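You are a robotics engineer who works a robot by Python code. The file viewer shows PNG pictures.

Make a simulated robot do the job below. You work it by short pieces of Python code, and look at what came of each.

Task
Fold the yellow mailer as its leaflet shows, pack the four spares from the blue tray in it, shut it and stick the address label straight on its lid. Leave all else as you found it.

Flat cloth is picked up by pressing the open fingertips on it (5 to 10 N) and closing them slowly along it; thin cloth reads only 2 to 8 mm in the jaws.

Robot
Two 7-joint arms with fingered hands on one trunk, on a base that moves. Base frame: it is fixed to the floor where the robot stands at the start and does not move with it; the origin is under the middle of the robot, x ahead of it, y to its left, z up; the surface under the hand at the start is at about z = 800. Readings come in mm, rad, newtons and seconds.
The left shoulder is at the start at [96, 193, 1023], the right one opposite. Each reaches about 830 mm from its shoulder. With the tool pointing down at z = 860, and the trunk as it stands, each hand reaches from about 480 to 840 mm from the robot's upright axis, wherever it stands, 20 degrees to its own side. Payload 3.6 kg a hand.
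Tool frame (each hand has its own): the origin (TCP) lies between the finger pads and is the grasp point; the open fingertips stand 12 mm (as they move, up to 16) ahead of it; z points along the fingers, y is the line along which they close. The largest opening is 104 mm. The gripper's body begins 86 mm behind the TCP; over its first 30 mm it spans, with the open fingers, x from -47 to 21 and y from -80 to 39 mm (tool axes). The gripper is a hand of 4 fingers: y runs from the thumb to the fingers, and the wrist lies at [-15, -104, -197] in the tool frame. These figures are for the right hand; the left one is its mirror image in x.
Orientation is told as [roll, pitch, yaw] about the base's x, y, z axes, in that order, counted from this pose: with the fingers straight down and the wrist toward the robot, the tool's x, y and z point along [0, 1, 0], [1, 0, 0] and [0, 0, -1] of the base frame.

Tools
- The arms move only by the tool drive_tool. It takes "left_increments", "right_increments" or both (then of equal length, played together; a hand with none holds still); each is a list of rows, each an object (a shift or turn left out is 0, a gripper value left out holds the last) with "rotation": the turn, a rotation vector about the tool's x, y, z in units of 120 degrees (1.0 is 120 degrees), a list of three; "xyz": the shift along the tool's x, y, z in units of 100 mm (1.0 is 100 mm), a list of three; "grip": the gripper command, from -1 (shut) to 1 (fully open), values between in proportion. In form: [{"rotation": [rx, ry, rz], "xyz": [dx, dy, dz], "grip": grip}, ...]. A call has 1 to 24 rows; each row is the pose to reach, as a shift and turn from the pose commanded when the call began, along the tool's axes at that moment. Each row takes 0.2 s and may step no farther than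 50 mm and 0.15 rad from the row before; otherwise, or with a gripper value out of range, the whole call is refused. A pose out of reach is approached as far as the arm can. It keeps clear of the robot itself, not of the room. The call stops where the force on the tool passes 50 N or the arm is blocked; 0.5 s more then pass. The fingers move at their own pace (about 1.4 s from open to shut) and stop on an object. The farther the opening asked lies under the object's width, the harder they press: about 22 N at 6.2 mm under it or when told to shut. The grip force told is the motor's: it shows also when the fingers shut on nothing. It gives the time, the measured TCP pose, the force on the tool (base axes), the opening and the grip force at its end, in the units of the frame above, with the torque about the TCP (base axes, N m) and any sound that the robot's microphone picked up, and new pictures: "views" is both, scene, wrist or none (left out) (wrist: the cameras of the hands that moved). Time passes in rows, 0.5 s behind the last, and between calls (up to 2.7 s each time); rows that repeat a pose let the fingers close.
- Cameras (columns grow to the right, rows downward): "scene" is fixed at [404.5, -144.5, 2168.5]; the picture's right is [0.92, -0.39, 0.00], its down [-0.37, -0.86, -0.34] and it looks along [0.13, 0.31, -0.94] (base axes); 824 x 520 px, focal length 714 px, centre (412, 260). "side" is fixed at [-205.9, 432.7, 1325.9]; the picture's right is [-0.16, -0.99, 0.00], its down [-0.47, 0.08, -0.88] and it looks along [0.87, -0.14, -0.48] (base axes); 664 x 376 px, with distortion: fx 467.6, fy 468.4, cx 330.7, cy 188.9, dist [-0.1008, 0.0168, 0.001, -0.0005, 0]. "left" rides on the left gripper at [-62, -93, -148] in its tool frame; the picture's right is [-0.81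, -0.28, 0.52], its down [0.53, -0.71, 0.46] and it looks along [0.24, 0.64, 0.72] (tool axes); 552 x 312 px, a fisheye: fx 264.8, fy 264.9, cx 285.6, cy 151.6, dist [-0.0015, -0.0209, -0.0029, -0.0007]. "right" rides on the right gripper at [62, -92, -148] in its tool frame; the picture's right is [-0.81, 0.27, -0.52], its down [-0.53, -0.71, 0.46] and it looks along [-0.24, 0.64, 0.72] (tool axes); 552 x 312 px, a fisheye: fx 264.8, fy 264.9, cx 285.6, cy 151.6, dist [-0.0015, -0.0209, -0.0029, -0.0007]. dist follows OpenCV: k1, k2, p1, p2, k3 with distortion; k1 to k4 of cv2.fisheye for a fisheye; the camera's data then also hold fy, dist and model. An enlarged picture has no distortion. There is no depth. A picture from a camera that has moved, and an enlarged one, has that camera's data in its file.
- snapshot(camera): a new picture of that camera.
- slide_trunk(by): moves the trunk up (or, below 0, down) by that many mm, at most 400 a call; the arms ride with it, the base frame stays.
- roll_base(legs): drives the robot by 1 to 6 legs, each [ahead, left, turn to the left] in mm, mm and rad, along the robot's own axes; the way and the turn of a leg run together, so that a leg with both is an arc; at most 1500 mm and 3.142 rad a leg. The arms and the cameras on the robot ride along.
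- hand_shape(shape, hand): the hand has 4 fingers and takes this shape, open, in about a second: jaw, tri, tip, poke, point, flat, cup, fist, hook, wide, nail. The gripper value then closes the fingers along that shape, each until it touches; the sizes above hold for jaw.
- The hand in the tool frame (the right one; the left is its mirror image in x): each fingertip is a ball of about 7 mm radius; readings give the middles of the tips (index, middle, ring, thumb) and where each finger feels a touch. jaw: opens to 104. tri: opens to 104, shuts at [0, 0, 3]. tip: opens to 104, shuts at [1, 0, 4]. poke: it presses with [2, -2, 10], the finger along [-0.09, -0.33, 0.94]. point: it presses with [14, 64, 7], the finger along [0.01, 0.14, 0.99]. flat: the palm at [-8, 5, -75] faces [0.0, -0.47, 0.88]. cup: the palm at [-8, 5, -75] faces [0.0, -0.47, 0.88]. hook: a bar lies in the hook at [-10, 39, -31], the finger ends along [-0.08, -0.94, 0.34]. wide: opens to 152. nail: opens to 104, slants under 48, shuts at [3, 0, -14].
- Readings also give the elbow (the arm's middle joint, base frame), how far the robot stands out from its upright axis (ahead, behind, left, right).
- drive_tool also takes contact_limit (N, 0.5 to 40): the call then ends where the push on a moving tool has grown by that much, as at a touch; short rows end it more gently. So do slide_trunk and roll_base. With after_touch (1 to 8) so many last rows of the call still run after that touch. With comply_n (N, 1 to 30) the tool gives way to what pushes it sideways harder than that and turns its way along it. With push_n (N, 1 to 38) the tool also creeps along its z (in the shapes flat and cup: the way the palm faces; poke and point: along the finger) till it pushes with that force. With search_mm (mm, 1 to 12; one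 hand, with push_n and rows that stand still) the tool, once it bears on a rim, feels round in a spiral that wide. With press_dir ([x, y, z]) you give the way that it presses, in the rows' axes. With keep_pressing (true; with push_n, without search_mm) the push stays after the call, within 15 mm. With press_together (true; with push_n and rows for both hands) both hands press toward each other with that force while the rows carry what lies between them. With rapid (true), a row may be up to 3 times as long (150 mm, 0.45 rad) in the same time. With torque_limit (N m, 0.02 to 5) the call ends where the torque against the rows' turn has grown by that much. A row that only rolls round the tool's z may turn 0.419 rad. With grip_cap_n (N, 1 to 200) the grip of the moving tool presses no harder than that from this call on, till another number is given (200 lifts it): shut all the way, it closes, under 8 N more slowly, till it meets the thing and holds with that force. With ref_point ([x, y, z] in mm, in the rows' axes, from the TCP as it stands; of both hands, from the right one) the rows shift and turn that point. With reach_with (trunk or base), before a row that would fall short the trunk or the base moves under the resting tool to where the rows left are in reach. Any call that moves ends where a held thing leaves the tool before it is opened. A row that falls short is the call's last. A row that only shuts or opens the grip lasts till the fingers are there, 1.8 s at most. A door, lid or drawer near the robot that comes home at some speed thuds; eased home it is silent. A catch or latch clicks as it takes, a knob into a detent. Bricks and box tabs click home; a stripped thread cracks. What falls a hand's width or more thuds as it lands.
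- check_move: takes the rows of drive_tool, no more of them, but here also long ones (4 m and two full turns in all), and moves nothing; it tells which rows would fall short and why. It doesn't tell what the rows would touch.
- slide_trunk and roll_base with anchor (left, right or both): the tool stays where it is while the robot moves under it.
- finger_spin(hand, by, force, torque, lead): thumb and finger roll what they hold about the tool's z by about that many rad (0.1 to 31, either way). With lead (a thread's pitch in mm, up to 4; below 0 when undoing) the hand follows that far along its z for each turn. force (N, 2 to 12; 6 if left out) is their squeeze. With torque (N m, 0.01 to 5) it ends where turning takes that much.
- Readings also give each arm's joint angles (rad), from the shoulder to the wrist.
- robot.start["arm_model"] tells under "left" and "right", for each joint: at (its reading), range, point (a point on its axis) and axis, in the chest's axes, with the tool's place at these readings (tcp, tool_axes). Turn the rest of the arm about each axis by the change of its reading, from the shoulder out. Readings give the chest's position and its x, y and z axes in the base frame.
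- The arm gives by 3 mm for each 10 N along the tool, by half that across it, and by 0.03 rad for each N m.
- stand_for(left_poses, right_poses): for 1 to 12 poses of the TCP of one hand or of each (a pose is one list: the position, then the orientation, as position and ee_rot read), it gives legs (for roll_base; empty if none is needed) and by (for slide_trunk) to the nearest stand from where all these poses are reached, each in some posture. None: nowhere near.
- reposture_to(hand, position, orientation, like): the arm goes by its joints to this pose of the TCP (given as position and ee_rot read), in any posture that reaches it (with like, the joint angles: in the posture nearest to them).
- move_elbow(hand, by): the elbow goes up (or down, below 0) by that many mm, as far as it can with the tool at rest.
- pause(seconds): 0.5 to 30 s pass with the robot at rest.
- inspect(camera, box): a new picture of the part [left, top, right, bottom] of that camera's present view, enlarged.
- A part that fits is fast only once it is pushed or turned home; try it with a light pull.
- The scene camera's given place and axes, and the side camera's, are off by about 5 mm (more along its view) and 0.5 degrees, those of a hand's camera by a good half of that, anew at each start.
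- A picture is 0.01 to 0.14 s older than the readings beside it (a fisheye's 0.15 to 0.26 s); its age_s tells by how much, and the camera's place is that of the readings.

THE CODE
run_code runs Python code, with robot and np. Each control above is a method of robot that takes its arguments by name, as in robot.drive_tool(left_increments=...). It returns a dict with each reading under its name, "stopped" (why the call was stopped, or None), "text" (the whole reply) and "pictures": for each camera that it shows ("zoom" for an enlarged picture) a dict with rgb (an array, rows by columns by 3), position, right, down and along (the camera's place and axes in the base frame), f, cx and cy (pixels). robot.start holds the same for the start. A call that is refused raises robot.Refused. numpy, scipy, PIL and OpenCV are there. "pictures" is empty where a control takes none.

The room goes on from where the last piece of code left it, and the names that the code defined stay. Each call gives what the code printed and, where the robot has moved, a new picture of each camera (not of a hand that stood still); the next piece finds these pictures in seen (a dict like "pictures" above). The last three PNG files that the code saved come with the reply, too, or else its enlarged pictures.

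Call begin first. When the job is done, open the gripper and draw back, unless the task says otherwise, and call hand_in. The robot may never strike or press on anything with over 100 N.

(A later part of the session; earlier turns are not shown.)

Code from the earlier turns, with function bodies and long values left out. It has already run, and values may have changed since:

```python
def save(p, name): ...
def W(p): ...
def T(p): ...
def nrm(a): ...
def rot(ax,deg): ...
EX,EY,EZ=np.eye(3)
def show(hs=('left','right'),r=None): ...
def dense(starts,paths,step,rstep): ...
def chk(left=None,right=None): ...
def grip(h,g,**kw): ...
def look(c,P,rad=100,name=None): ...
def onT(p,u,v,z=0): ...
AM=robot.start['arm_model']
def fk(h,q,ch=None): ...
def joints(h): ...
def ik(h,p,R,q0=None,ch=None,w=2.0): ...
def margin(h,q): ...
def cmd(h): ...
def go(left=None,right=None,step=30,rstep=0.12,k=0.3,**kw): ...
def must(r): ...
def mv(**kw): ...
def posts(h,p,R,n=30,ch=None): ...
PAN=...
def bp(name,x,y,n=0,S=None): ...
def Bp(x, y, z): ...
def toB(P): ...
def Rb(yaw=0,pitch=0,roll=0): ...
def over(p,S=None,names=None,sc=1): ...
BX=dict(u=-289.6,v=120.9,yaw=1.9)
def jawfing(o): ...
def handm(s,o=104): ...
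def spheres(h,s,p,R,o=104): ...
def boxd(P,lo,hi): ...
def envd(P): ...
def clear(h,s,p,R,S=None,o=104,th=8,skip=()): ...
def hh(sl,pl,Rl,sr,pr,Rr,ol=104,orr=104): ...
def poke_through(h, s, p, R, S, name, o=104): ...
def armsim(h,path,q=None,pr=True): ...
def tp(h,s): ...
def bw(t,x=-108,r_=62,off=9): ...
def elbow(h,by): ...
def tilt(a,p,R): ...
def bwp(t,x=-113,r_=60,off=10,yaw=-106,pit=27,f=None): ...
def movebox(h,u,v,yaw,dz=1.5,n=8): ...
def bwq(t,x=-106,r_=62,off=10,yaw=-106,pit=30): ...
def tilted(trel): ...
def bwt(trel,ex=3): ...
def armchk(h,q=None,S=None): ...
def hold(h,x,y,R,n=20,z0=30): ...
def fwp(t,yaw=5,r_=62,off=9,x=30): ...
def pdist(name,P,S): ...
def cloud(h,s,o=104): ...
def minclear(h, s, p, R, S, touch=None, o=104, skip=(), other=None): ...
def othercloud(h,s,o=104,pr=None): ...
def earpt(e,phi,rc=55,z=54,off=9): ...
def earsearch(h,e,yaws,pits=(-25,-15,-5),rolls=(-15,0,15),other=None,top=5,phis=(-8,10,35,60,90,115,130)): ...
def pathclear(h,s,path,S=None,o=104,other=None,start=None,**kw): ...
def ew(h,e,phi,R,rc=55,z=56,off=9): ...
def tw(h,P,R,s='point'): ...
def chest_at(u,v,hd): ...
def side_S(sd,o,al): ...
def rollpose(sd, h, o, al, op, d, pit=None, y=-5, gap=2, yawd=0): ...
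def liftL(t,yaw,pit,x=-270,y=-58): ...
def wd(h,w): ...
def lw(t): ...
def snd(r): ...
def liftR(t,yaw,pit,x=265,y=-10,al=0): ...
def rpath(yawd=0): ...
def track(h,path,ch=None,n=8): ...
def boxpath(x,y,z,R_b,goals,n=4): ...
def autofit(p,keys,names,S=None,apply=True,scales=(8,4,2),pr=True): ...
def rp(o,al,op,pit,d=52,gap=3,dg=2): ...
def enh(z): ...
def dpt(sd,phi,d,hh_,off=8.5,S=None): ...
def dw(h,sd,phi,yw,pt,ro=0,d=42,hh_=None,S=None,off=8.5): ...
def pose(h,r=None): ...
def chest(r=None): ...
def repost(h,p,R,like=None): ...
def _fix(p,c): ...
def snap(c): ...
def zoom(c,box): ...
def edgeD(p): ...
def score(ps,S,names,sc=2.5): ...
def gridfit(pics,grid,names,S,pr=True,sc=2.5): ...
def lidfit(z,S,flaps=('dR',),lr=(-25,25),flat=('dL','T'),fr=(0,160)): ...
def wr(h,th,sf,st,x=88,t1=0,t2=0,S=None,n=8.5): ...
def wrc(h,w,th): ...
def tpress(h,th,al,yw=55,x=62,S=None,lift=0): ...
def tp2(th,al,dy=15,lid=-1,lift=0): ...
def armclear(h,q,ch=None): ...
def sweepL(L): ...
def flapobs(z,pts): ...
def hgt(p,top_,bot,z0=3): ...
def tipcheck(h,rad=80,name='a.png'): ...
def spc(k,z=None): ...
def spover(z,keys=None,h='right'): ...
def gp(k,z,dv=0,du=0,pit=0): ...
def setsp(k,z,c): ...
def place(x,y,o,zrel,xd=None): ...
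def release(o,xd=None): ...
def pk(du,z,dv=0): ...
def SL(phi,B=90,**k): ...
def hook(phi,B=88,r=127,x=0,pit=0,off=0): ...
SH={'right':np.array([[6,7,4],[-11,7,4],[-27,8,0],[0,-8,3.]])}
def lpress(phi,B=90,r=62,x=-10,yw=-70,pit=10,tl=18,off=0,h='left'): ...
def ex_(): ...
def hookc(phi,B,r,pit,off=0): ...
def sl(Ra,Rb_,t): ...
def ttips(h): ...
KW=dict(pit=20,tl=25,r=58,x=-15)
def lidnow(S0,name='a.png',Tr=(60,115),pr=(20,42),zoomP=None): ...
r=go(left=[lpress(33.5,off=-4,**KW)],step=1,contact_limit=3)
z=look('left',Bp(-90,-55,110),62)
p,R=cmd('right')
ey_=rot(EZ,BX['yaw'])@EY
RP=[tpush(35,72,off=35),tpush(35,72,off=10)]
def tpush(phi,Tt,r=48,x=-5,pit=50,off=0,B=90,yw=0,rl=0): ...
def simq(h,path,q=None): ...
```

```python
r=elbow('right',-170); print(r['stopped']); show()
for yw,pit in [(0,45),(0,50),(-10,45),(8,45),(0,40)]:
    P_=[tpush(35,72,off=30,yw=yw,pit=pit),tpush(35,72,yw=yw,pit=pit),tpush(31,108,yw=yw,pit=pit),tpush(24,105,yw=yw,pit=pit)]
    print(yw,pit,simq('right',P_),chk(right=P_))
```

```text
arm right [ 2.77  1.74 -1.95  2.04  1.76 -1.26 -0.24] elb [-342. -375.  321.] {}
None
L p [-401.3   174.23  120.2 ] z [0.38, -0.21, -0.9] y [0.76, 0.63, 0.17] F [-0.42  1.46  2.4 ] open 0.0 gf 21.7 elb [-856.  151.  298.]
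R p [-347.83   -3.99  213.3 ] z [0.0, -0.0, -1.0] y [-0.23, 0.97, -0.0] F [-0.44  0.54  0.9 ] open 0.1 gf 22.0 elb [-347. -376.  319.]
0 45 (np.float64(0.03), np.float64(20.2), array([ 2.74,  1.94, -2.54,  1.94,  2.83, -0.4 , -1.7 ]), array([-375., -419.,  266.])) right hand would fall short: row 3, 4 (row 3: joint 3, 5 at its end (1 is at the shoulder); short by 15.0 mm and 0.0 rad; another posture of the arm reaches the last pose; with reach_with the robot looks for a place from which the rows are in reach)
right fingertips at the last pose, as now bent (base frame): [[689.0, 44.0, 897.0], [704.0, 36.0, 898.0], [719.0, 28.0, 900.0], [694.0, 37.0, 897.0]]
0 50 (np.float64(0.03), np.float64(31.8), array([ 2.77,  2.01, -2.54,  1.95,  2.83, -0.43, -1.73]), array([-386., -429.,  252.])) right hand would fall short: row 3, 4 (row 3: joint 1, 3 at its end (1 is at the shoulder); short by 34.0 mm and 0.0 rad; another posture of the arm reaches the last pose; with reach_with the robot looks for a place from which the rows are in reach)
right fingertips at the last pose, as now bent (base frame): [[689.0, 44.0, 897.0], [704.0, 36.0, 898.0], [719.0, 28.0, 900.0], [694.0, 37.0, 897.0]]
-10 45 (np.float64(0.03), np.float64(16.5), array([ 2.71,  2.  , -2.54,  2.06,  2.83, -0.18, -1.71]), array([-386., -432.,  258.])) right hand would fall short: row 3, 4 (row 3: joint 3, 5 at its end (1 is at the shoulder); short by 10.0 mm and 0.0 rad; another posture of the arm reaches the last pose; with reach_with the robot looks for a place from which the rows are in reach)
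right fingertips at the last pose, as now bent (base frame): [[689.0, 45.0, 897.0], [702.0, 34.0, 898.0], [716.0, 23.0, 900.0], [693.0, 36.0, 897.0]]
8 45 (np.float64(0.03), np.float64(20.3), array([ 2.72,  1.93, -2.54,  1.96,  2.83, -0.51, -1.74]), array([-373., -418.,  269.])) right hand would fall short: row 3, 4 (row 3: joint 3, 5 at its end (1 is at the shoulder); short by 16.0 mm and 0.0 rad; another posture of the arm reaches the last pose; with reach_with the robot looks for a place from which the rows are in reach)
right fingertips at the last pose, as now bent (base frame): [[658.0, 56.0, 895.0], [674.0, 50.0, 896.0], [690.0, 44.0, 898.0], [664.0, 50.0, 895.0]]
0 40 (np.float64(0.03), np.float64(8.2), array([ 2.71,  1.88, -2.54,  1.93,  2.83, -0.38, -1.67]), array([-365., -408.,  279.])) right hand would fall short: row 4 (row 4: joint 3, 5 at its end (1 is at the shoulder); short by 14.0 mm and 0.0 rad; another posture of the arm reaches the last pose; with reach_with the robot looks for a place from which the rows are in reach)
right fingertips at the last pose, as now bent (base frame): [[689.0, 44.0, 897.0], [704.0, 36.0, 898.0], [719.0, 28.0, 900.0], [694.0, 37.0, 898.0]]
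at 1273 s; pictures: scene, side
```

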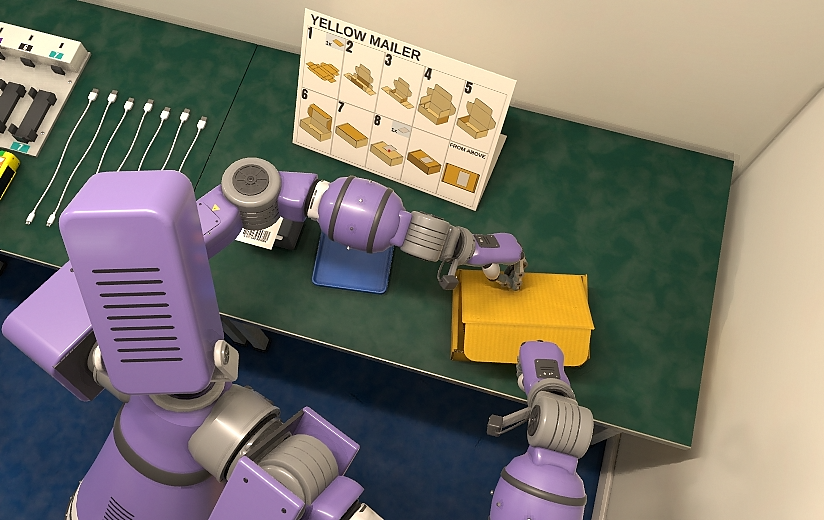

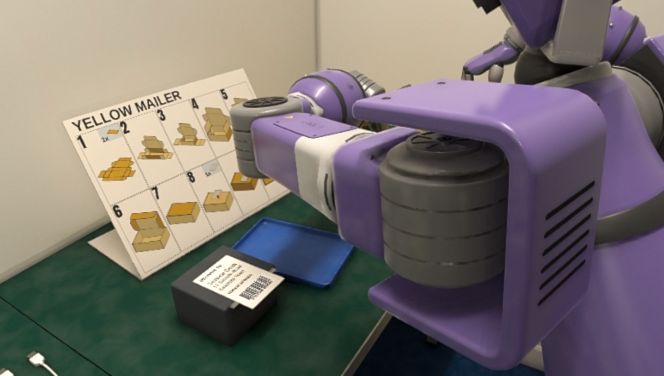

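```python
def jsim(h,q1,s='jaw',o=0,S=None,other=None,q0=None):
    q0=joints(h) if q0 is None else q0; b=(1e9,); ac={}
    for t in np.linspace(0,1,15):
        q=q0+(q1-q0)*t; p,R,pts=fk(h,q); c=minclear(h,s,p,R,S or BX,o=o,other=other)+(round(t,2),)
        if c<b: b=c
        for k,v in armclear(h,q).items(): ac[k]=min(ac.get(k,99),v)
        if int(round(t*14))%2==0: print('   ',toB(p).round(0),pts[3].round(0),end=';')
    print('\n',b,ac)
TG=(Bp(20,-190,230),Rb(0,35))
qs=posts('right',*TG)
oc=othercloud('left','jaw',0)
for q in qs[:6]: print(q); jsim('right',q,S=SL(35),other=oc)
```

```text
[-0.58  1.03  1.3   1.95 -0.79  0.89  2.15] marg 0.56 elb [-407. -465.  276.]
   [ 0.06  0.87  1.07  1.95  1.95 -1.25 -0.72] marg 0.56 elb [-414. -408.  176.]
   [ 0.36  0.76  1.04  1.95 -1.35  1.48  2.49] marg 0.51 elb [-419. -356.  136.]
   [ 1.92  2.07 -1.52  1.95 -0.29  0.71  1.74] marg 0.49 elb [-404. -471.  368.]
   [ 2.46  2.1  -1.8   1.95  2.41 -0.85 -1.04] marg 0.45 elb [-406. -468.  290.]
   [ 1.2   2.16 -1.19  1.95  0.42  0.73  1.13] marg 0.41 elb [-403. -432.  468.]
   [ 0.93  2.23 -1.1   1.95 -2.45 -0.83 -2.24] marg 0.33 elb [-404. -399.  506.]
   [2.85 0.39 1.96 1.95 1.6  1.89 0.45] marg 0.12 elb [-425. -109.  526.]
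   [ 2.85  0.39  1.96  1.95 -1.54 -1.89 -2.69] marg 0.12 elb [-425. -110.  527.]
[-0.58  1.03  1.3   1.95 -0.79  0.89  2.15]
    [ -10. -146.  213.] [-342. -375.  321.];    [ 61. -84. 265.] [-335. -356.  348.];    [ 74.  -7. 330.] [-326. -327.  349.];    [ 48.  43. 381.] [-323. -307.  322.];    [ 21.  39. 401.] [-330. -311.  282.];    [  8.  -6. 377.] [-347. -347.  248.];    [  8. -80. 310.] [-375. -404.  241.];    [  20. -190.  230.] [-407. -465.  276.];
 (77.9, 'index', 'T', np.float64(0.0)) {}
[ 0.06  0.87  1.07  1.95  1.95 -1.25 -0.72]
    [ -10. -146.  213.] [-342. -375.  321.];    [ -14. -120.  246.] [-333. -350.  350.];    [-39. -78. 264.] [-324. -314.  353.];    [-69. -43. 271.] [-320. -283.  327.];    [-83. -28. 274.] [-325. -272.  281.];    [-69. -42. 268.] [-342. -291.  229.];    [-27. -94. 251.] [-372. -339.  188.];    [  20. -190.  230.] [-414. -408.  176.];
 (9.8, 'index', 'other', np.float64(0.57)) {}
[ 0.36  0.76  1.04  1.95 -1.35  1.48  2.49]
    [ -10. -146.  213.] [-342. -375.  321.];    [ 66. -54. 327.] [-331. -346.  353.];    [ 38.  28. 466.] [-322. -304.  357.];    [-49.  47. 561.] [-319. -267.  332.];    [-113.   12.  575.] [-325. -247.  285.];    [-115.  -27.  510.] [-342. -255.  225.];    [-55. -71. 384.] [-374. -292.  170.];    [  20. -190.  230.] [-419. -356.  136.];
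 (77.9, 'index', 'T', np.float64(0.0)) {}
[ 1.92  2.07 -1.52  1.95 -0.29  0.71  1.74]
    [ -10. -146.  213.] [-342. -375.  321.];    [  62. -131.  218.] [-349. -390.  316.];    [ 121. -130.  243.] [-357. -405.  315.];    [ 152. -135.  278.] [-366. -421.  318.];    [ 149. -138.  306.] [-375. -436.  325.];    [ 117. -140.  310.] [-384. -450.  335.];    [  69. -153.  282.] [-394. -462.  350.];    [  20. -190.  230.] [-404. -471.  368.];
 (71.3, 'index', 'T', np.float64(0.07)) {}
[ 2.46  2.1  -1.8   1.95  2.41 -0.85 -1.04]
    [ -10. -146.  213.] [-342. -375.  321.];    [ -15. -148.  210.] [-349. -388.  312.];    [ -17. -151.  209.] [-356. -401.  305.];    [ -16. -155.  211.] [-364. -415.  299.];    [ -12. -160.  214.] [-374. -428.  295.];    [  -4. -167.  218.] [-384. -442.  292.];    [   7. -177.  224.] [-395. -455.  290.];    [  20. -190.  230.] [-406. -468.  290.];
 (76.1, 'middle', 'T', np.float64(0.14)) {}
[ 1.2   2.16 -1.19  1.95  0.42  0.73  1.13]
    [ -10. -146.  213.] [-342. -375.  321.];    [  45. -138.  198.] [-352. -396.  319.];    [  95. -147.  197.] [-362. -417.  326.];    [ 130. -162.  208.] [-373. -435.  342.];    [ 140. -174.  227.] [-384. -448.  367.];    [ 123. -178.  242.] [-392. -453.  398.];    [  81. -179.  244.] [-399. -448.  433.];    [  20. -190.  230.] [-403. -432.  468.];
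 (60.3, 'index', 'T', np.float64(0.21)) {}
at 1273 s; pictures: none, as the robot has not moved
```

```python
q4=[q for q in qs if abs(q[0]-1.92)<0.1][0]
P_=[tpush(35,72,off=30,pit=48),tpush(35,72,pit=48),tpush(31,108,pit=48),tpush(24,105,pit=48)]
armsim('right',[TG]+P_,q4)
r=repost('right',*TG,like=q4); print(r['stopped']); show(); armchk('right')
print(chk(right=P_))
```

```text
e0 [ 1.92  2.07 -1.52  1.95 -0.29  0.71  1.74] m0.49 elb [-404. -471.  368.] {}
   e0 [ 2.41  1.96 -2.17  1.97  0.01  0.51  1.25] m0.39 elb [-381. -440.  299.] {}
   e0 [ 2.54  1.91 -2.36  1.94  0.09  0.48  1.12] m0.20 elb [-371. -423.  289.] {}
   e0 [ 2.56  1.78 -2.54  1.88  0.46  0.51  0.75] m0.03 elb [-353. -393.  301.] {}
   e0 [ 2.46  1.73 -2.54  1.84  0.62  0.58  0.58] m0.03 elb [-347. -384.  310.] {}
None
L p [-401.71  174.41  119.9 ] z [0.38, -0.21, -0.9] y [0.76, 0.63, 0.17] F [-0.15  0.65  1.5 ] open 0.0 gf 22.1 elb [-860.  147.  299.]
R p [-307.4   -39.79  230.2 ] z [-0.13, 0.56, -0.82] y [-0.19, 0.8, 0.58] F [-0.13  0.15  0.5 ] open 0.1 gf 22.2 elb [-408. -468.  383.]
  arm right [ 1.82  2.07 -1.49  1.94 -0.2   0.7   1.66] elb [-403. -469.  383.] {}
every row is in reach
right fingertips at the last pose, as now bent (base frame): [[690.0, 44.0, 897.0], [705.0, 36.0, 897.0], [720.0, 28.0, 899.0], [696.0, 37.0, 896.0]]
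at 1276 s; pictures: scene, right, side
```

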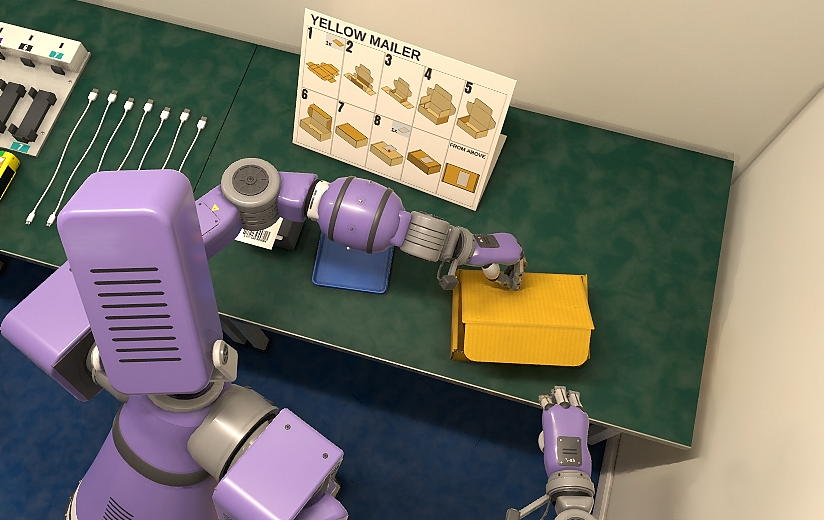

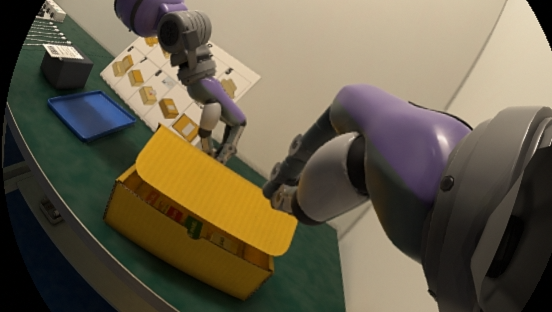

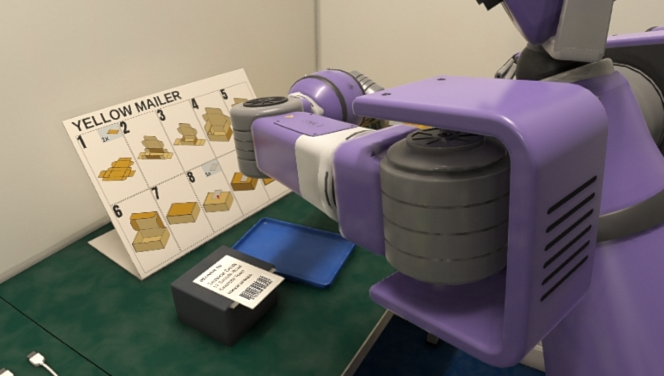

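```python
mv(right=[tpush(35,72,off=30,pit=48)],step=20); show(); armchk('right'); robot.pause(seconds=0.5)
zr=look('right',Bp(-20,-80,110),115); zl=look('left',Bp(-90,-55,110),62)
S=gridfit([zr],{'lid':np.arange(50,60,0.5),'T':np.arange(66,84,1.)},['T'],SL(35)); print(180-S['B']-S['lid'],toB(bp('T',0,385.3,0,S)))
save(np.hstack([over(zr,S),over(zl,S)]),'a.png')
```

```text
L p [-401.77  174.49  119.9 ] z [0.38, -0.21, -0.9] y [0.76, 0.63, 0.17] F [0.46 0.38 2.  ] open 0.0 gf 21.8 elb [-860.  149.  299.]
R p [-345.37   27.96  174.  ] z [-0.17, 0.72, -0.67] y [-0.15, 0.66, 0.74] F [-0.01 -0.78  0.4 ] open 0.1 gf 21.8 elb [-383. -437.  319.]
  arm right [ 2.29  1.93 -2.11  1.97  0.14  0.51  1.13] elb [-376. -437.  318.] {}
{'lid': 55.0, 'T': 72.0} sc 0.79; 35.0 [  -0.   -105.71  126.39]
at 1278 s; pictures: scene, right, side, a.png
```

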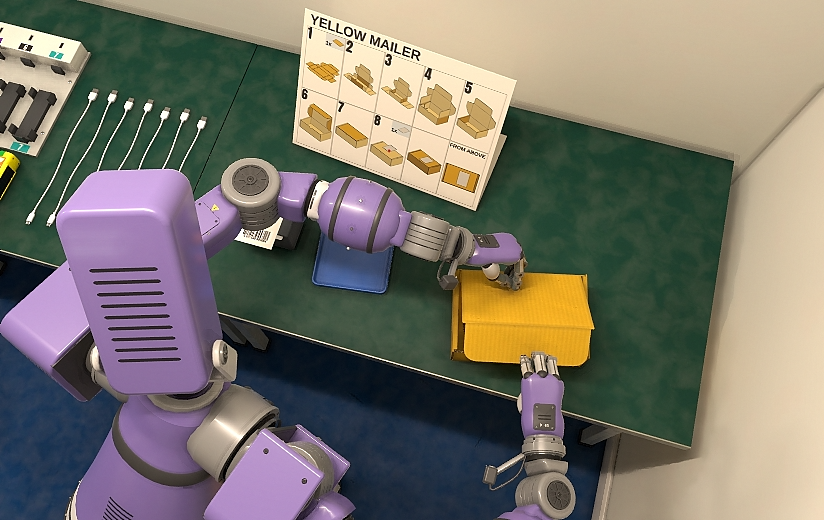

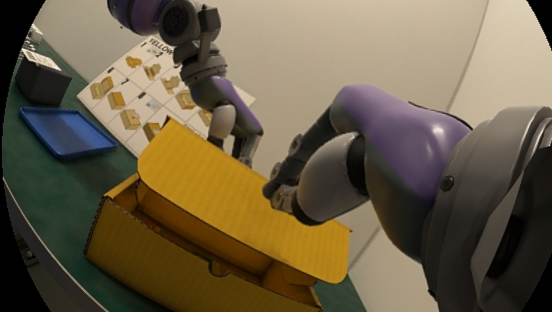

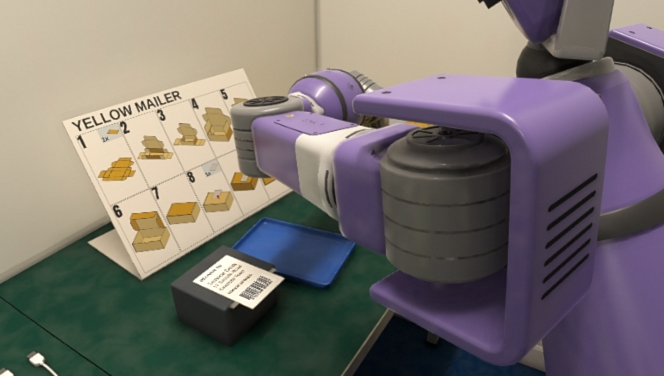

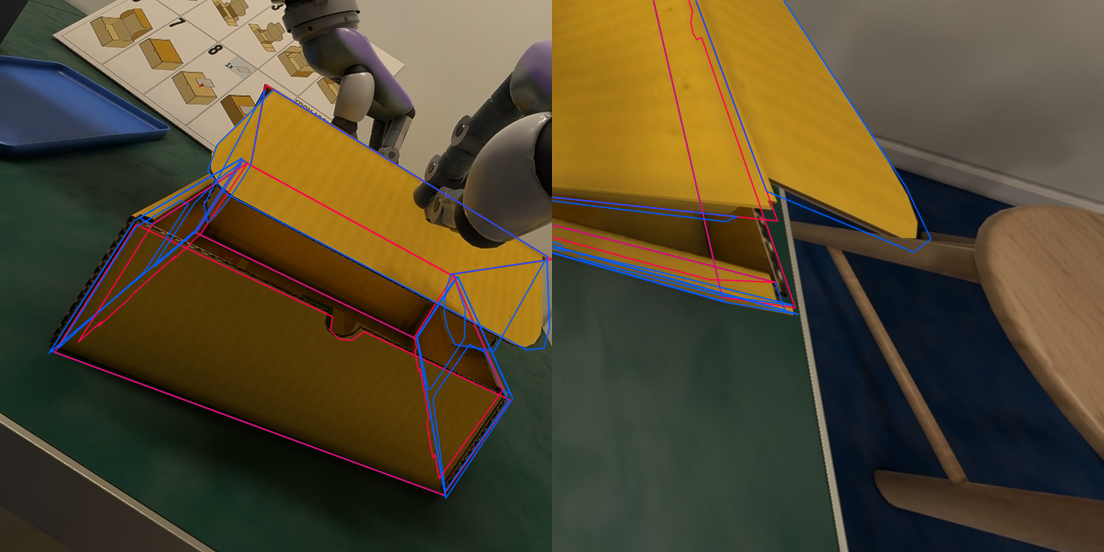

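```python
dL_=cmd('left')[0]-lpress(35,**KW)[0]; print(dL_)
def LPc(phi,**k): w=lpress(phi,**dict(KW,**k)); return (w[0]+dL_,w[1])
def lookT(S0,lr=(50,70),Tr=(80,120)):
    robot.pause(seconds=0.5)
    zr=look('right',Bp(-20,-80,100),100); zl=look('left',Bp(-90,-55,110),62)
    S=gridfit([zr],{'lid':np.arange(*lr,0.7),'T':np.arange(*Tr,1.5)},['T'],S0); print('phi',180-S['B']-S['lid'],toB(bp('T',0,385.3,0,S)))
    save(np.hstack([over(zr,S,['T','F','oL','oR']),over(zl,S,['T','F','lid','oL'])]),'a.png'); save(np.hstack([enh(zr),enh(zl)]),'b.png'); return S
must(go(right=[tpush(35,72,off=4,pit=48)],step=8,contact_limit=2))
r=go(right=[tpush(35,t,pit=48) for t in (72,80,88,95)],step=3,contact_limit=7); show(); snd(r)
S=lookT(SL(35),(51,60),(84,104))
```

```text
[-0.14 -2.32 -1.48]
L p [-401.53  174.04  119.5 ] z [0.38, -0.21, -0.9] y [0.76, 0.63, 0.17] F [ 0.98 -0.1   0.7 ] open 0.0 gf 21.8 elb [-858.  149.  298.]
R p [-349.16   57.77  132.1 ] z [-0.17, 0.72, -0.67] y [-0.15, 0.65, 0.74] F [ 0.71 -2.13  2.  ] open 0.1 gf 21.9 elb [-358. -397.  321.]
{'lid': 56.6, 'T': 96.0} sc 0.64; phi 33.39999999999998 [  0.   -83.67 102.14]
at 1282 s; pictures: scene, right, side, a.png, b.png
```

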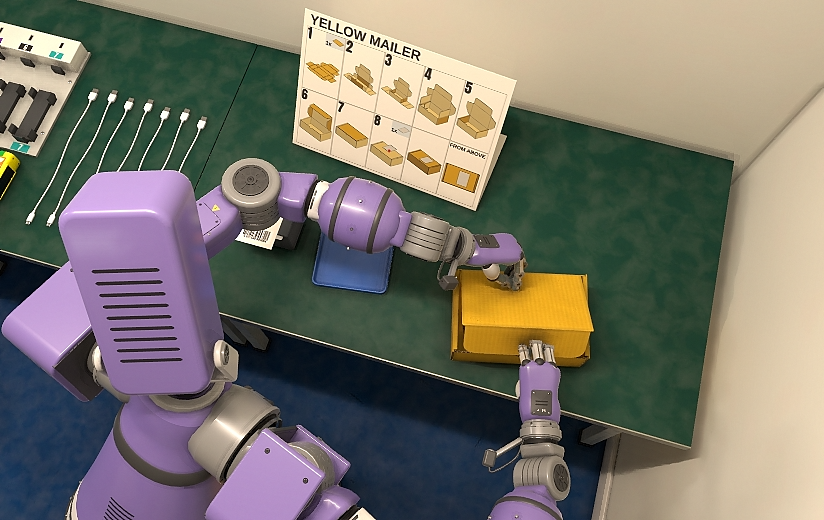

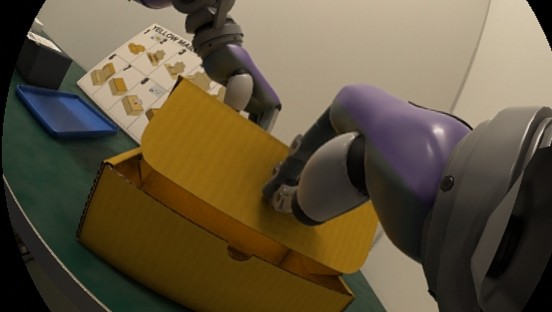

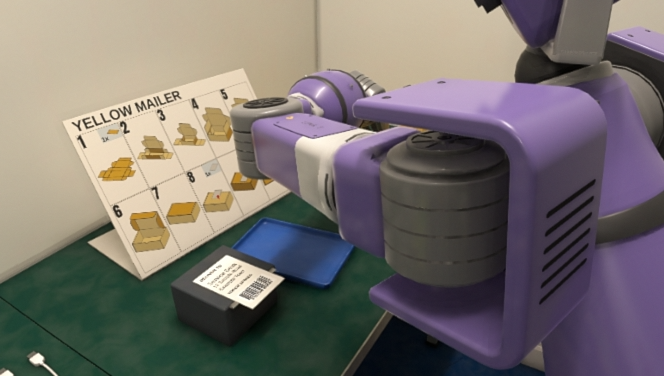

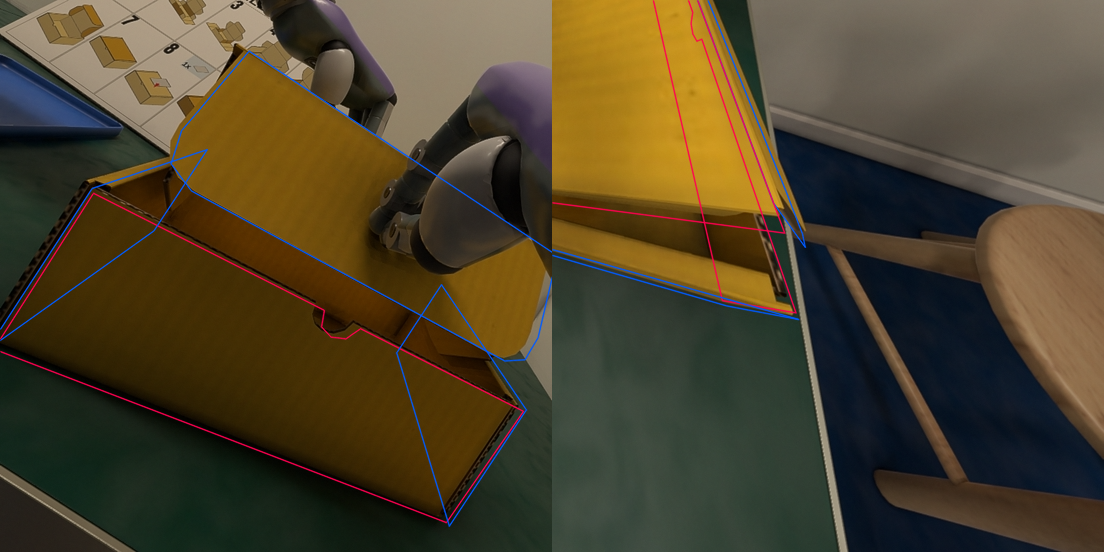

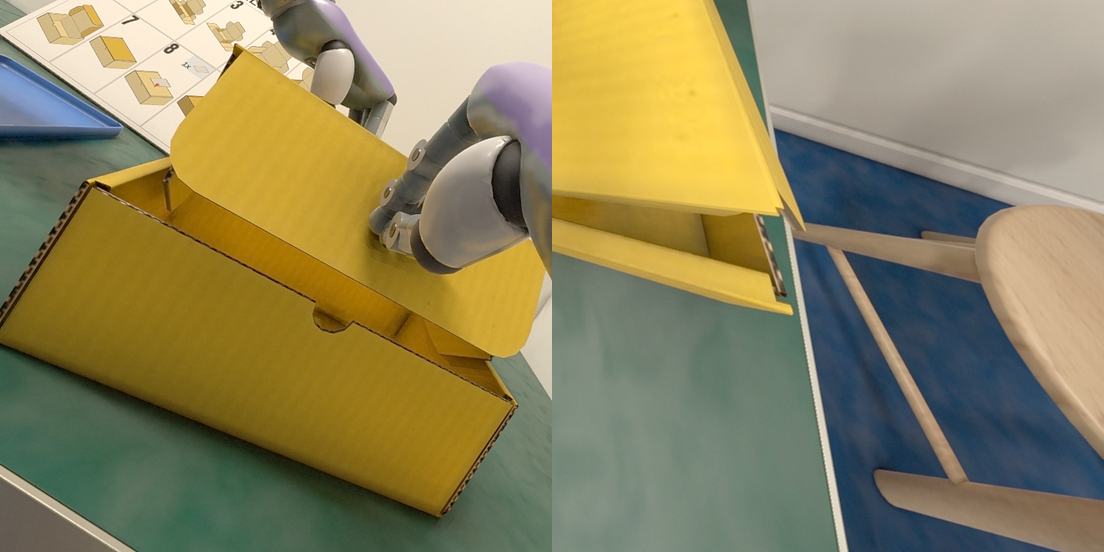

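```python
r=go(left=[LPc(33),LPc(31)],right=[tpush(33.5,101,pit=48),tpush(32,107,pit=48)],step=2,contact_limit=7); show(); snd(r)
S=lookT(SL(35),(54,63),(98,116))
z=look('scene',Bp(0,0,60),190); save(over(z,S,['T','F','lid','oL','oR']),'c.png')
```

```text
L p [-400.76  173.25  117.7 ] z [0.38, -0.21, -0.9] y [0.76, 0.63, 0.17] F [-0.08 -0.06  1.2 ] open 0.0 gf 21.9 elb [-857.  149.  298.]
R p [-349.55   62.36  118.1 ] z [-0.17, 0.72, -0.67] y [-0.15, 0.65, 0.74] F [ 1.25 -3.11  1.3 ] open 0.1 gf 22.0 elb [-350. -382.  324.]
{'lid': 59.6, 'T': 98.0} sc 0.62; phi 30.399999999999977 [ -0.   -82.24  92.59]
at 1285 s; pictures: scene, right, side, a.png, b.png, c.png
```

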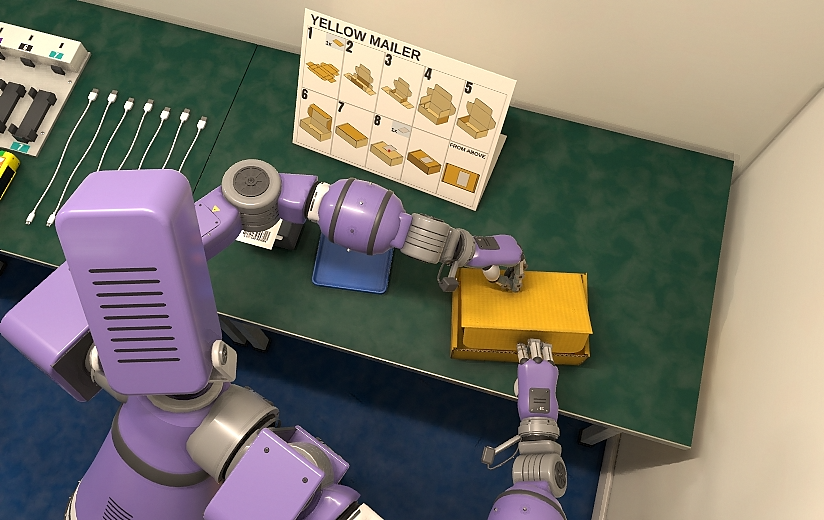

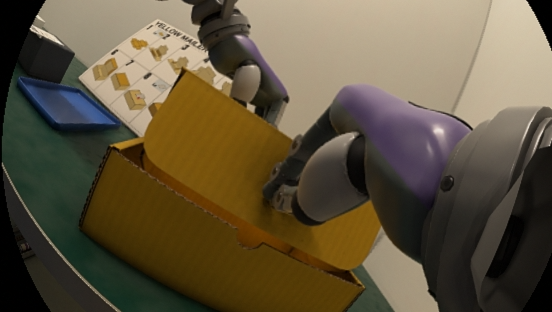

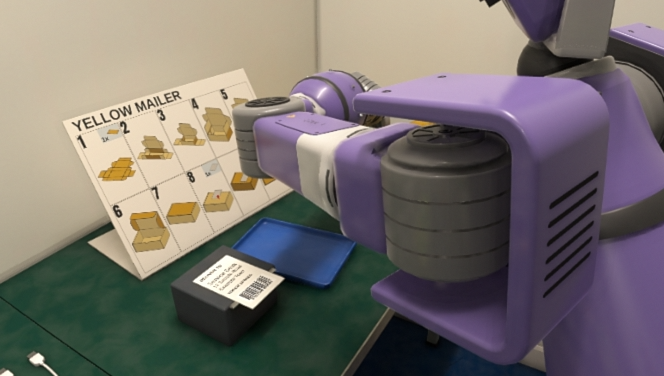

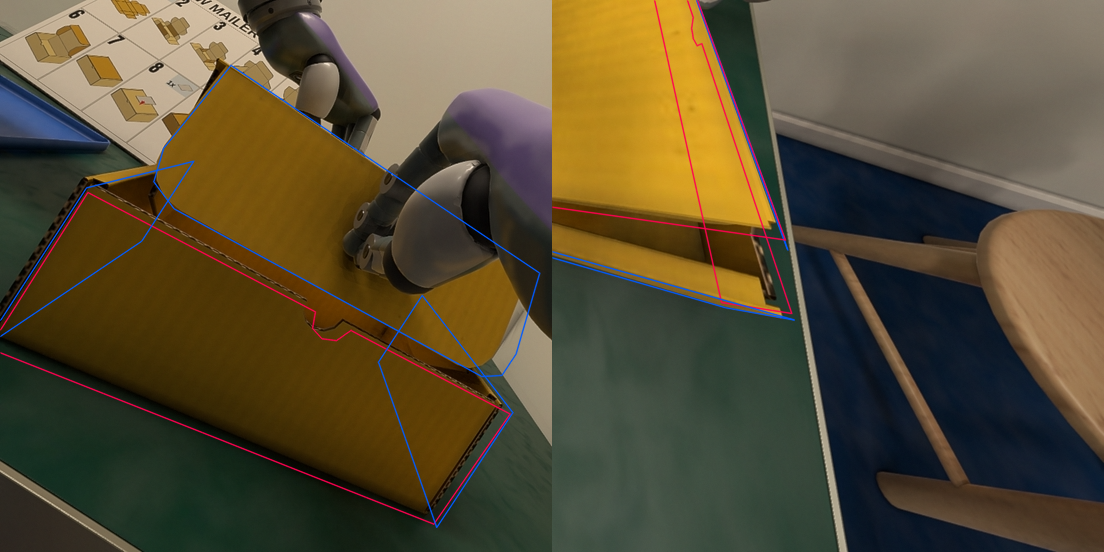

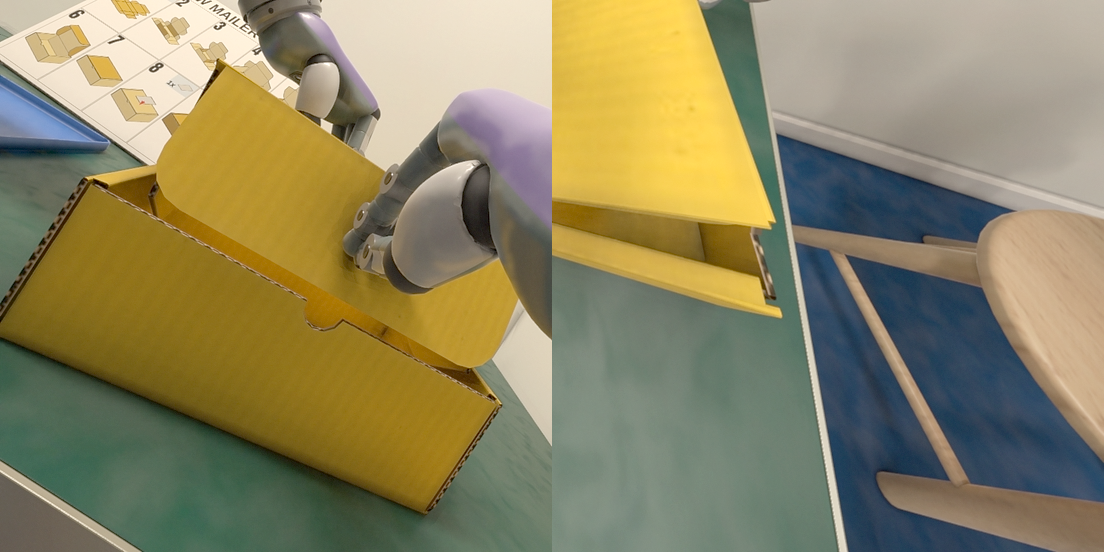

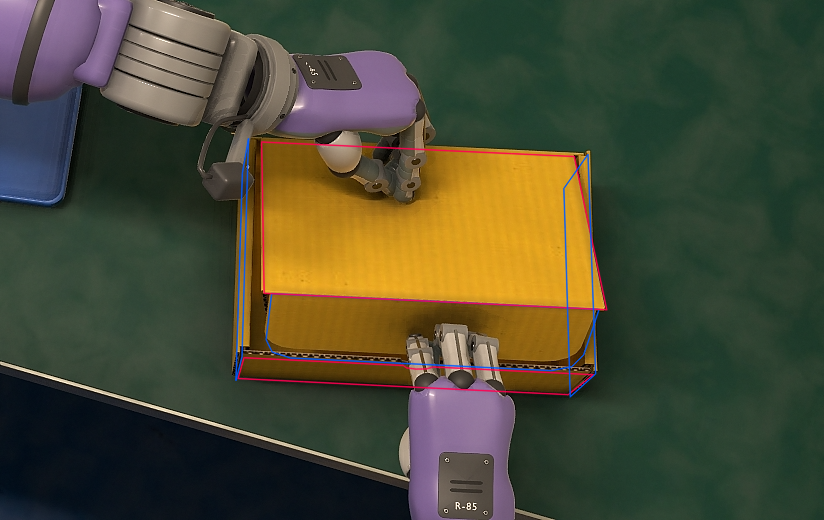

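```python
def fitall(S0,pr=True,Tr=(96,114),lr=(56,64)):
    zr=look('right',Bp(-20,-80,90),100); zl=look('left',Bp(-90,-55,110),62); zs=look('scene',Bp(0,0,60),150)
    S=dict(S0)
    S=gridfit([zr,zs],{'u':S['u']+np.arange(-3,3.1,1),'v':S['v']+np.arange(-1,7.1,1),'yaw':S['yaw']+np.arange(-1,1.1,0.5)},['F'],S)
    S=gridfit([zr,zs],{'lid':np.arange(*lr,0.5),'T':np.arange(*Tr,1.)},['T'],S)
    a=bp('T',0,385.3,-1.5,S); b=bp('F',30,-158,1.5,S); Q=rot(EZ,-S['yaw'])
    print('\nphi',180-S['B']-S['lid'],'tip outer rel. wall inner top',(Q@(a-b))[1:].round(1))
    save(np.hstack([over(zr,S,['T','F','oL','oR']),over(zl,S,['T','F','lid','oL'])]),'a.png'); save(over(zs,S,['T','F','lid','oL','oR']),'c.png'); return S,zr,zl,zs
S,zr,zl,zs=fitall(SL(31,T=103))
z=look('scene',Bp(-75,-78,90),45); z2=look('right',Bp(-90,-78,90),35); save(np.hstack([enh(z)[:520,150:700],enh(z2)[:520]]),'b.png')
```

```text
{'u': -373.6, 'v': 146.6, 'yaw': 12.2} sc 0.70; {'lid': 63.0, 'T': 96.0} sc 0.59; 
phi 27.0 tip outer rel. wall inner top [-6.8  3.4]
at 1285 s; pictures: a.png, c.png, b.png
```

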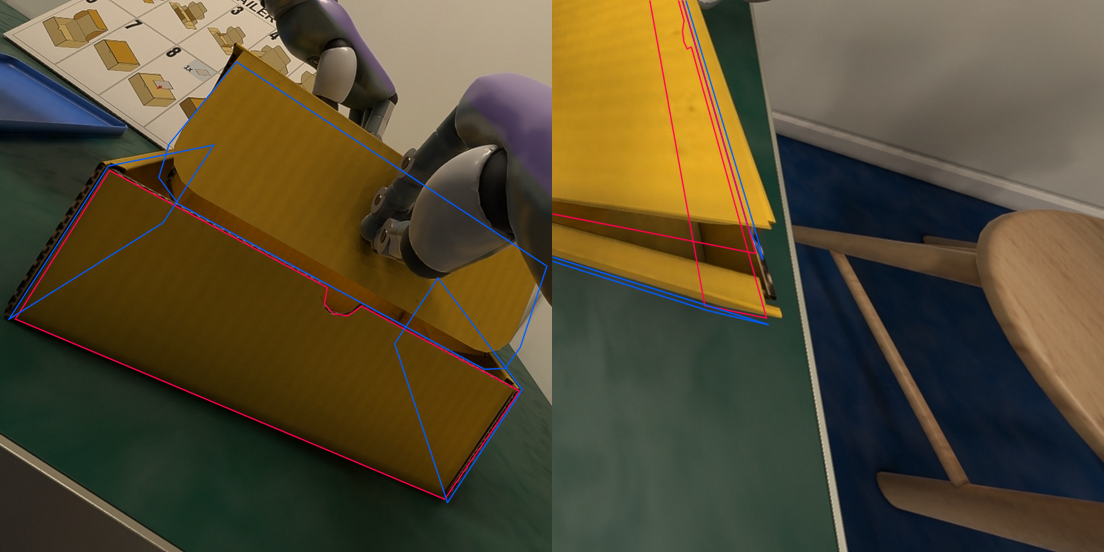

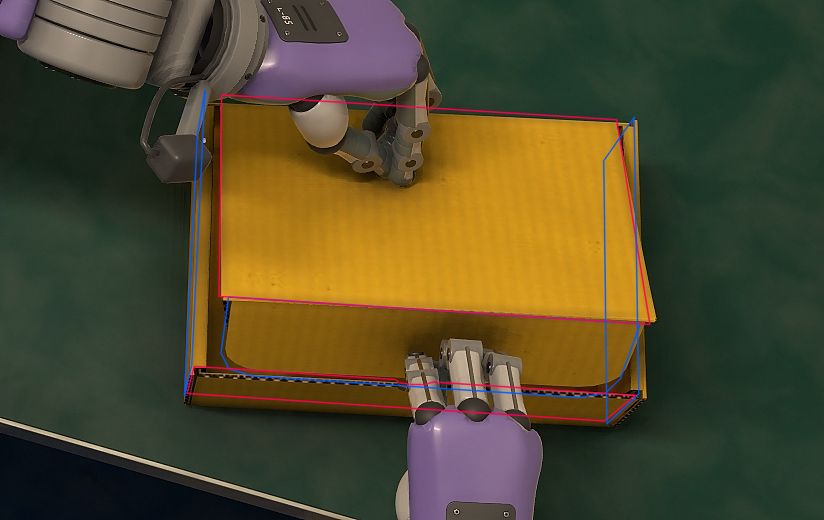

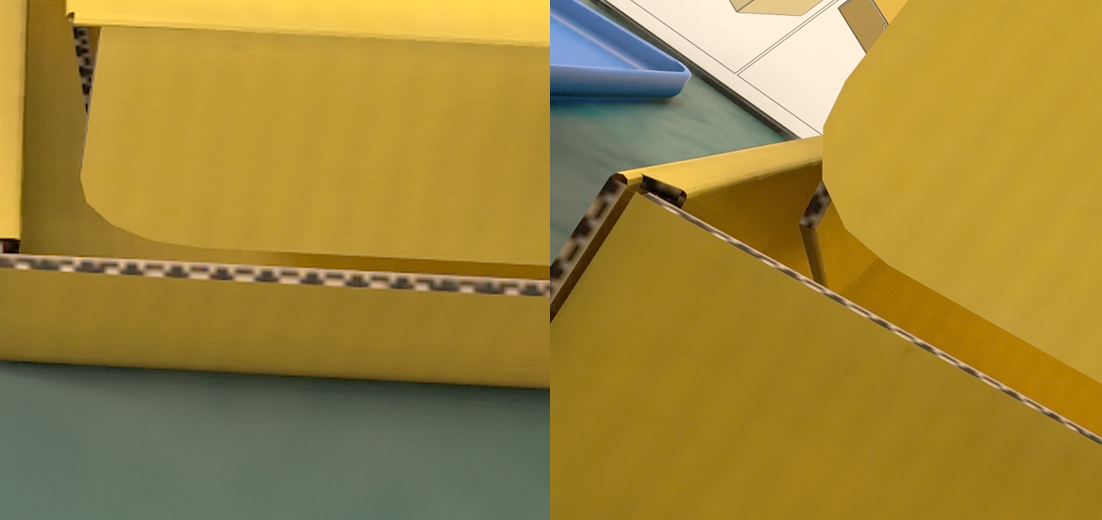

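```python
def ray2(zz,px):
    o=toB(T(zz['position'])); d=toB(onT(zz,*px,50))-o; return o,d/np.linalg.norm(d)
def edge2(obs):
    A=[];b=[]
    for zz,px in obs:
        o,d=ray2(zz,px); n=nrm(np.array([-d[2],d[1]])); A.append(n); b.append(n@o[1:])
    return np.linalg.lstsq(np.array(A),np.array(b),rcond=None)[0]
tip=edge2([(z,(550,258)),(z2,(400,301))]); wall=edge2([(z,(550,276)),(z2,(400,352))])
print(tip,wall,tip-wall,[ray2(*o)[1].round(2) for o in [(z,(550,258)),(z2,(400,301))]])
```

```text
[-75.76  90.83] [-77.37  84.12] [1.61 6.71] [array([ 0.1 ,  0.23, -0.97]), array([-0.08,  0.95, -0.31])]
at 1285 s; pictures: none, as the robot has not moved
```

```python
p,R=cmd('right')
r=go(right=[(p+ey_*1+[0,0,2],R),(p+ey_*4.5+[0,0,3.5],R)],step=1,contact_limit=7); show(); snd(r)
robot.pause(seconds=0.5)
z=look('scene',Bp(-75,-78,90),45); z2=look('right',Bp(-90,-78,90),35); save(np.hstack([enh(z)[:520,150:700],enh(z2)[:520]]),'b.png')
```

```text
L p [-400.42  173.14  119.3 ] z [0.38, -0.21, -0.9] y [0.76, 0.63, 0.18] F [-0.2   1.51  2.7 ] open 0.0 gf 16.3 elb [-857.  144.  299.]
R p [-351.78   69.05  122.  ] z [-0.17, 0.72, -0.67] y [-0.15, 0.65, 0.74] F [ 1.12 -2.32  0.4 ] open 0.1 gf 21.9 elb [-347. -369.  335.]
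at 1287 s; pictures: scene, right, side, b.png
```

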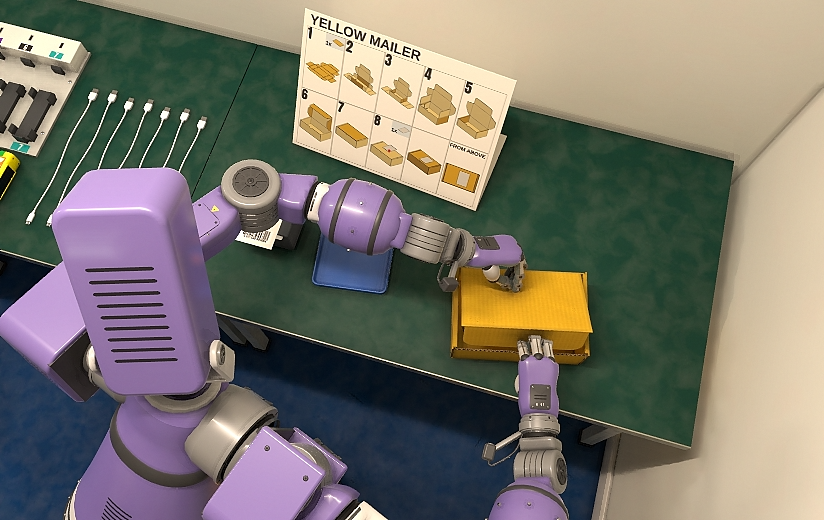

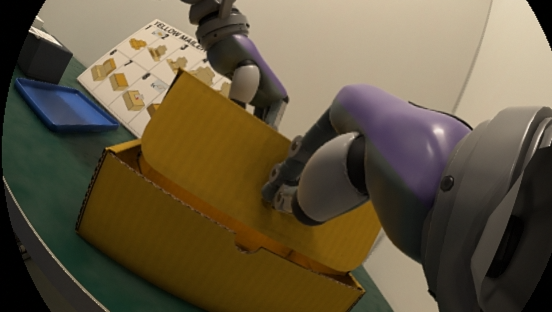

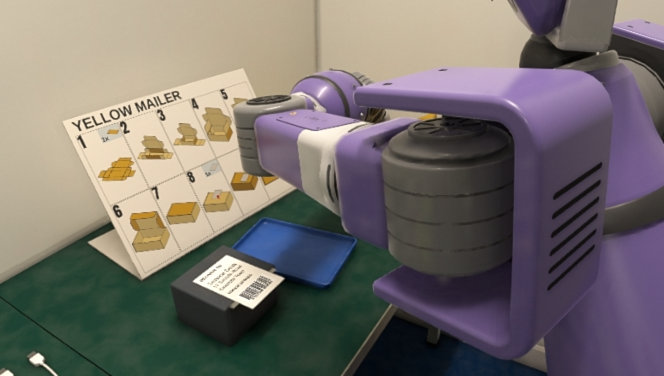

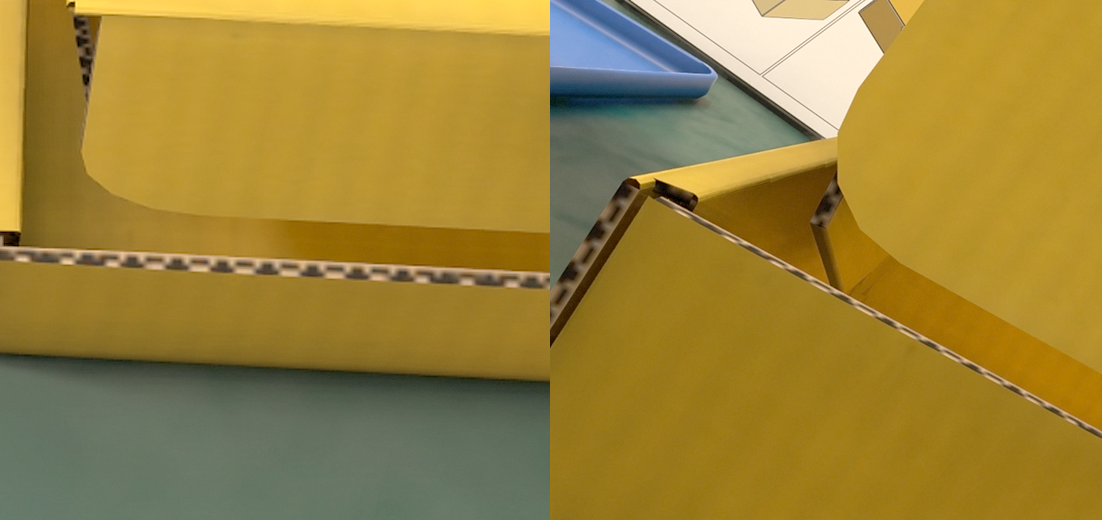

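```python
p,R=cmd('right')
r=go(left=[LPc(27.5),LPc(24)],right=[(p+[0,0,-6]-0.3*ey_,R),(p+[0,0,-13]-1.5*ey_,R)],step=1.5,contact_limit=8); show(); snd(r)
robot.pause(seconds=0.5)
z=look('scene',Bp(0,-30,90),120); z2=look('right',Bp(-20,-78,90),95); save(enh(z),'a.png'); save(enh(z2),'b.png')
```

```text
L p [-390.12  159.73  119.7 ] z [0.38, -0.2, -0.9] y [0.76, 0.63, 0.18] F [-3.66  3.85  4.5 ] open 0.0 gf 22.0 elb [-846.  136.  302.]
R p [-352.53   65.86  108.6 ] z [-0.17, 0.73, -0.67] y [-0.15, 0.65, 0.74] F [ 1.72 -5.43 -0.3 ] open 0.1 gf 22.3 elb [-346. -362.  339.]
  > right_touch: [-, [-11.5, 21.8, 0.0], -, -]
at 1292 s; pictures: scene, right, left, side, a.png, b.png
```

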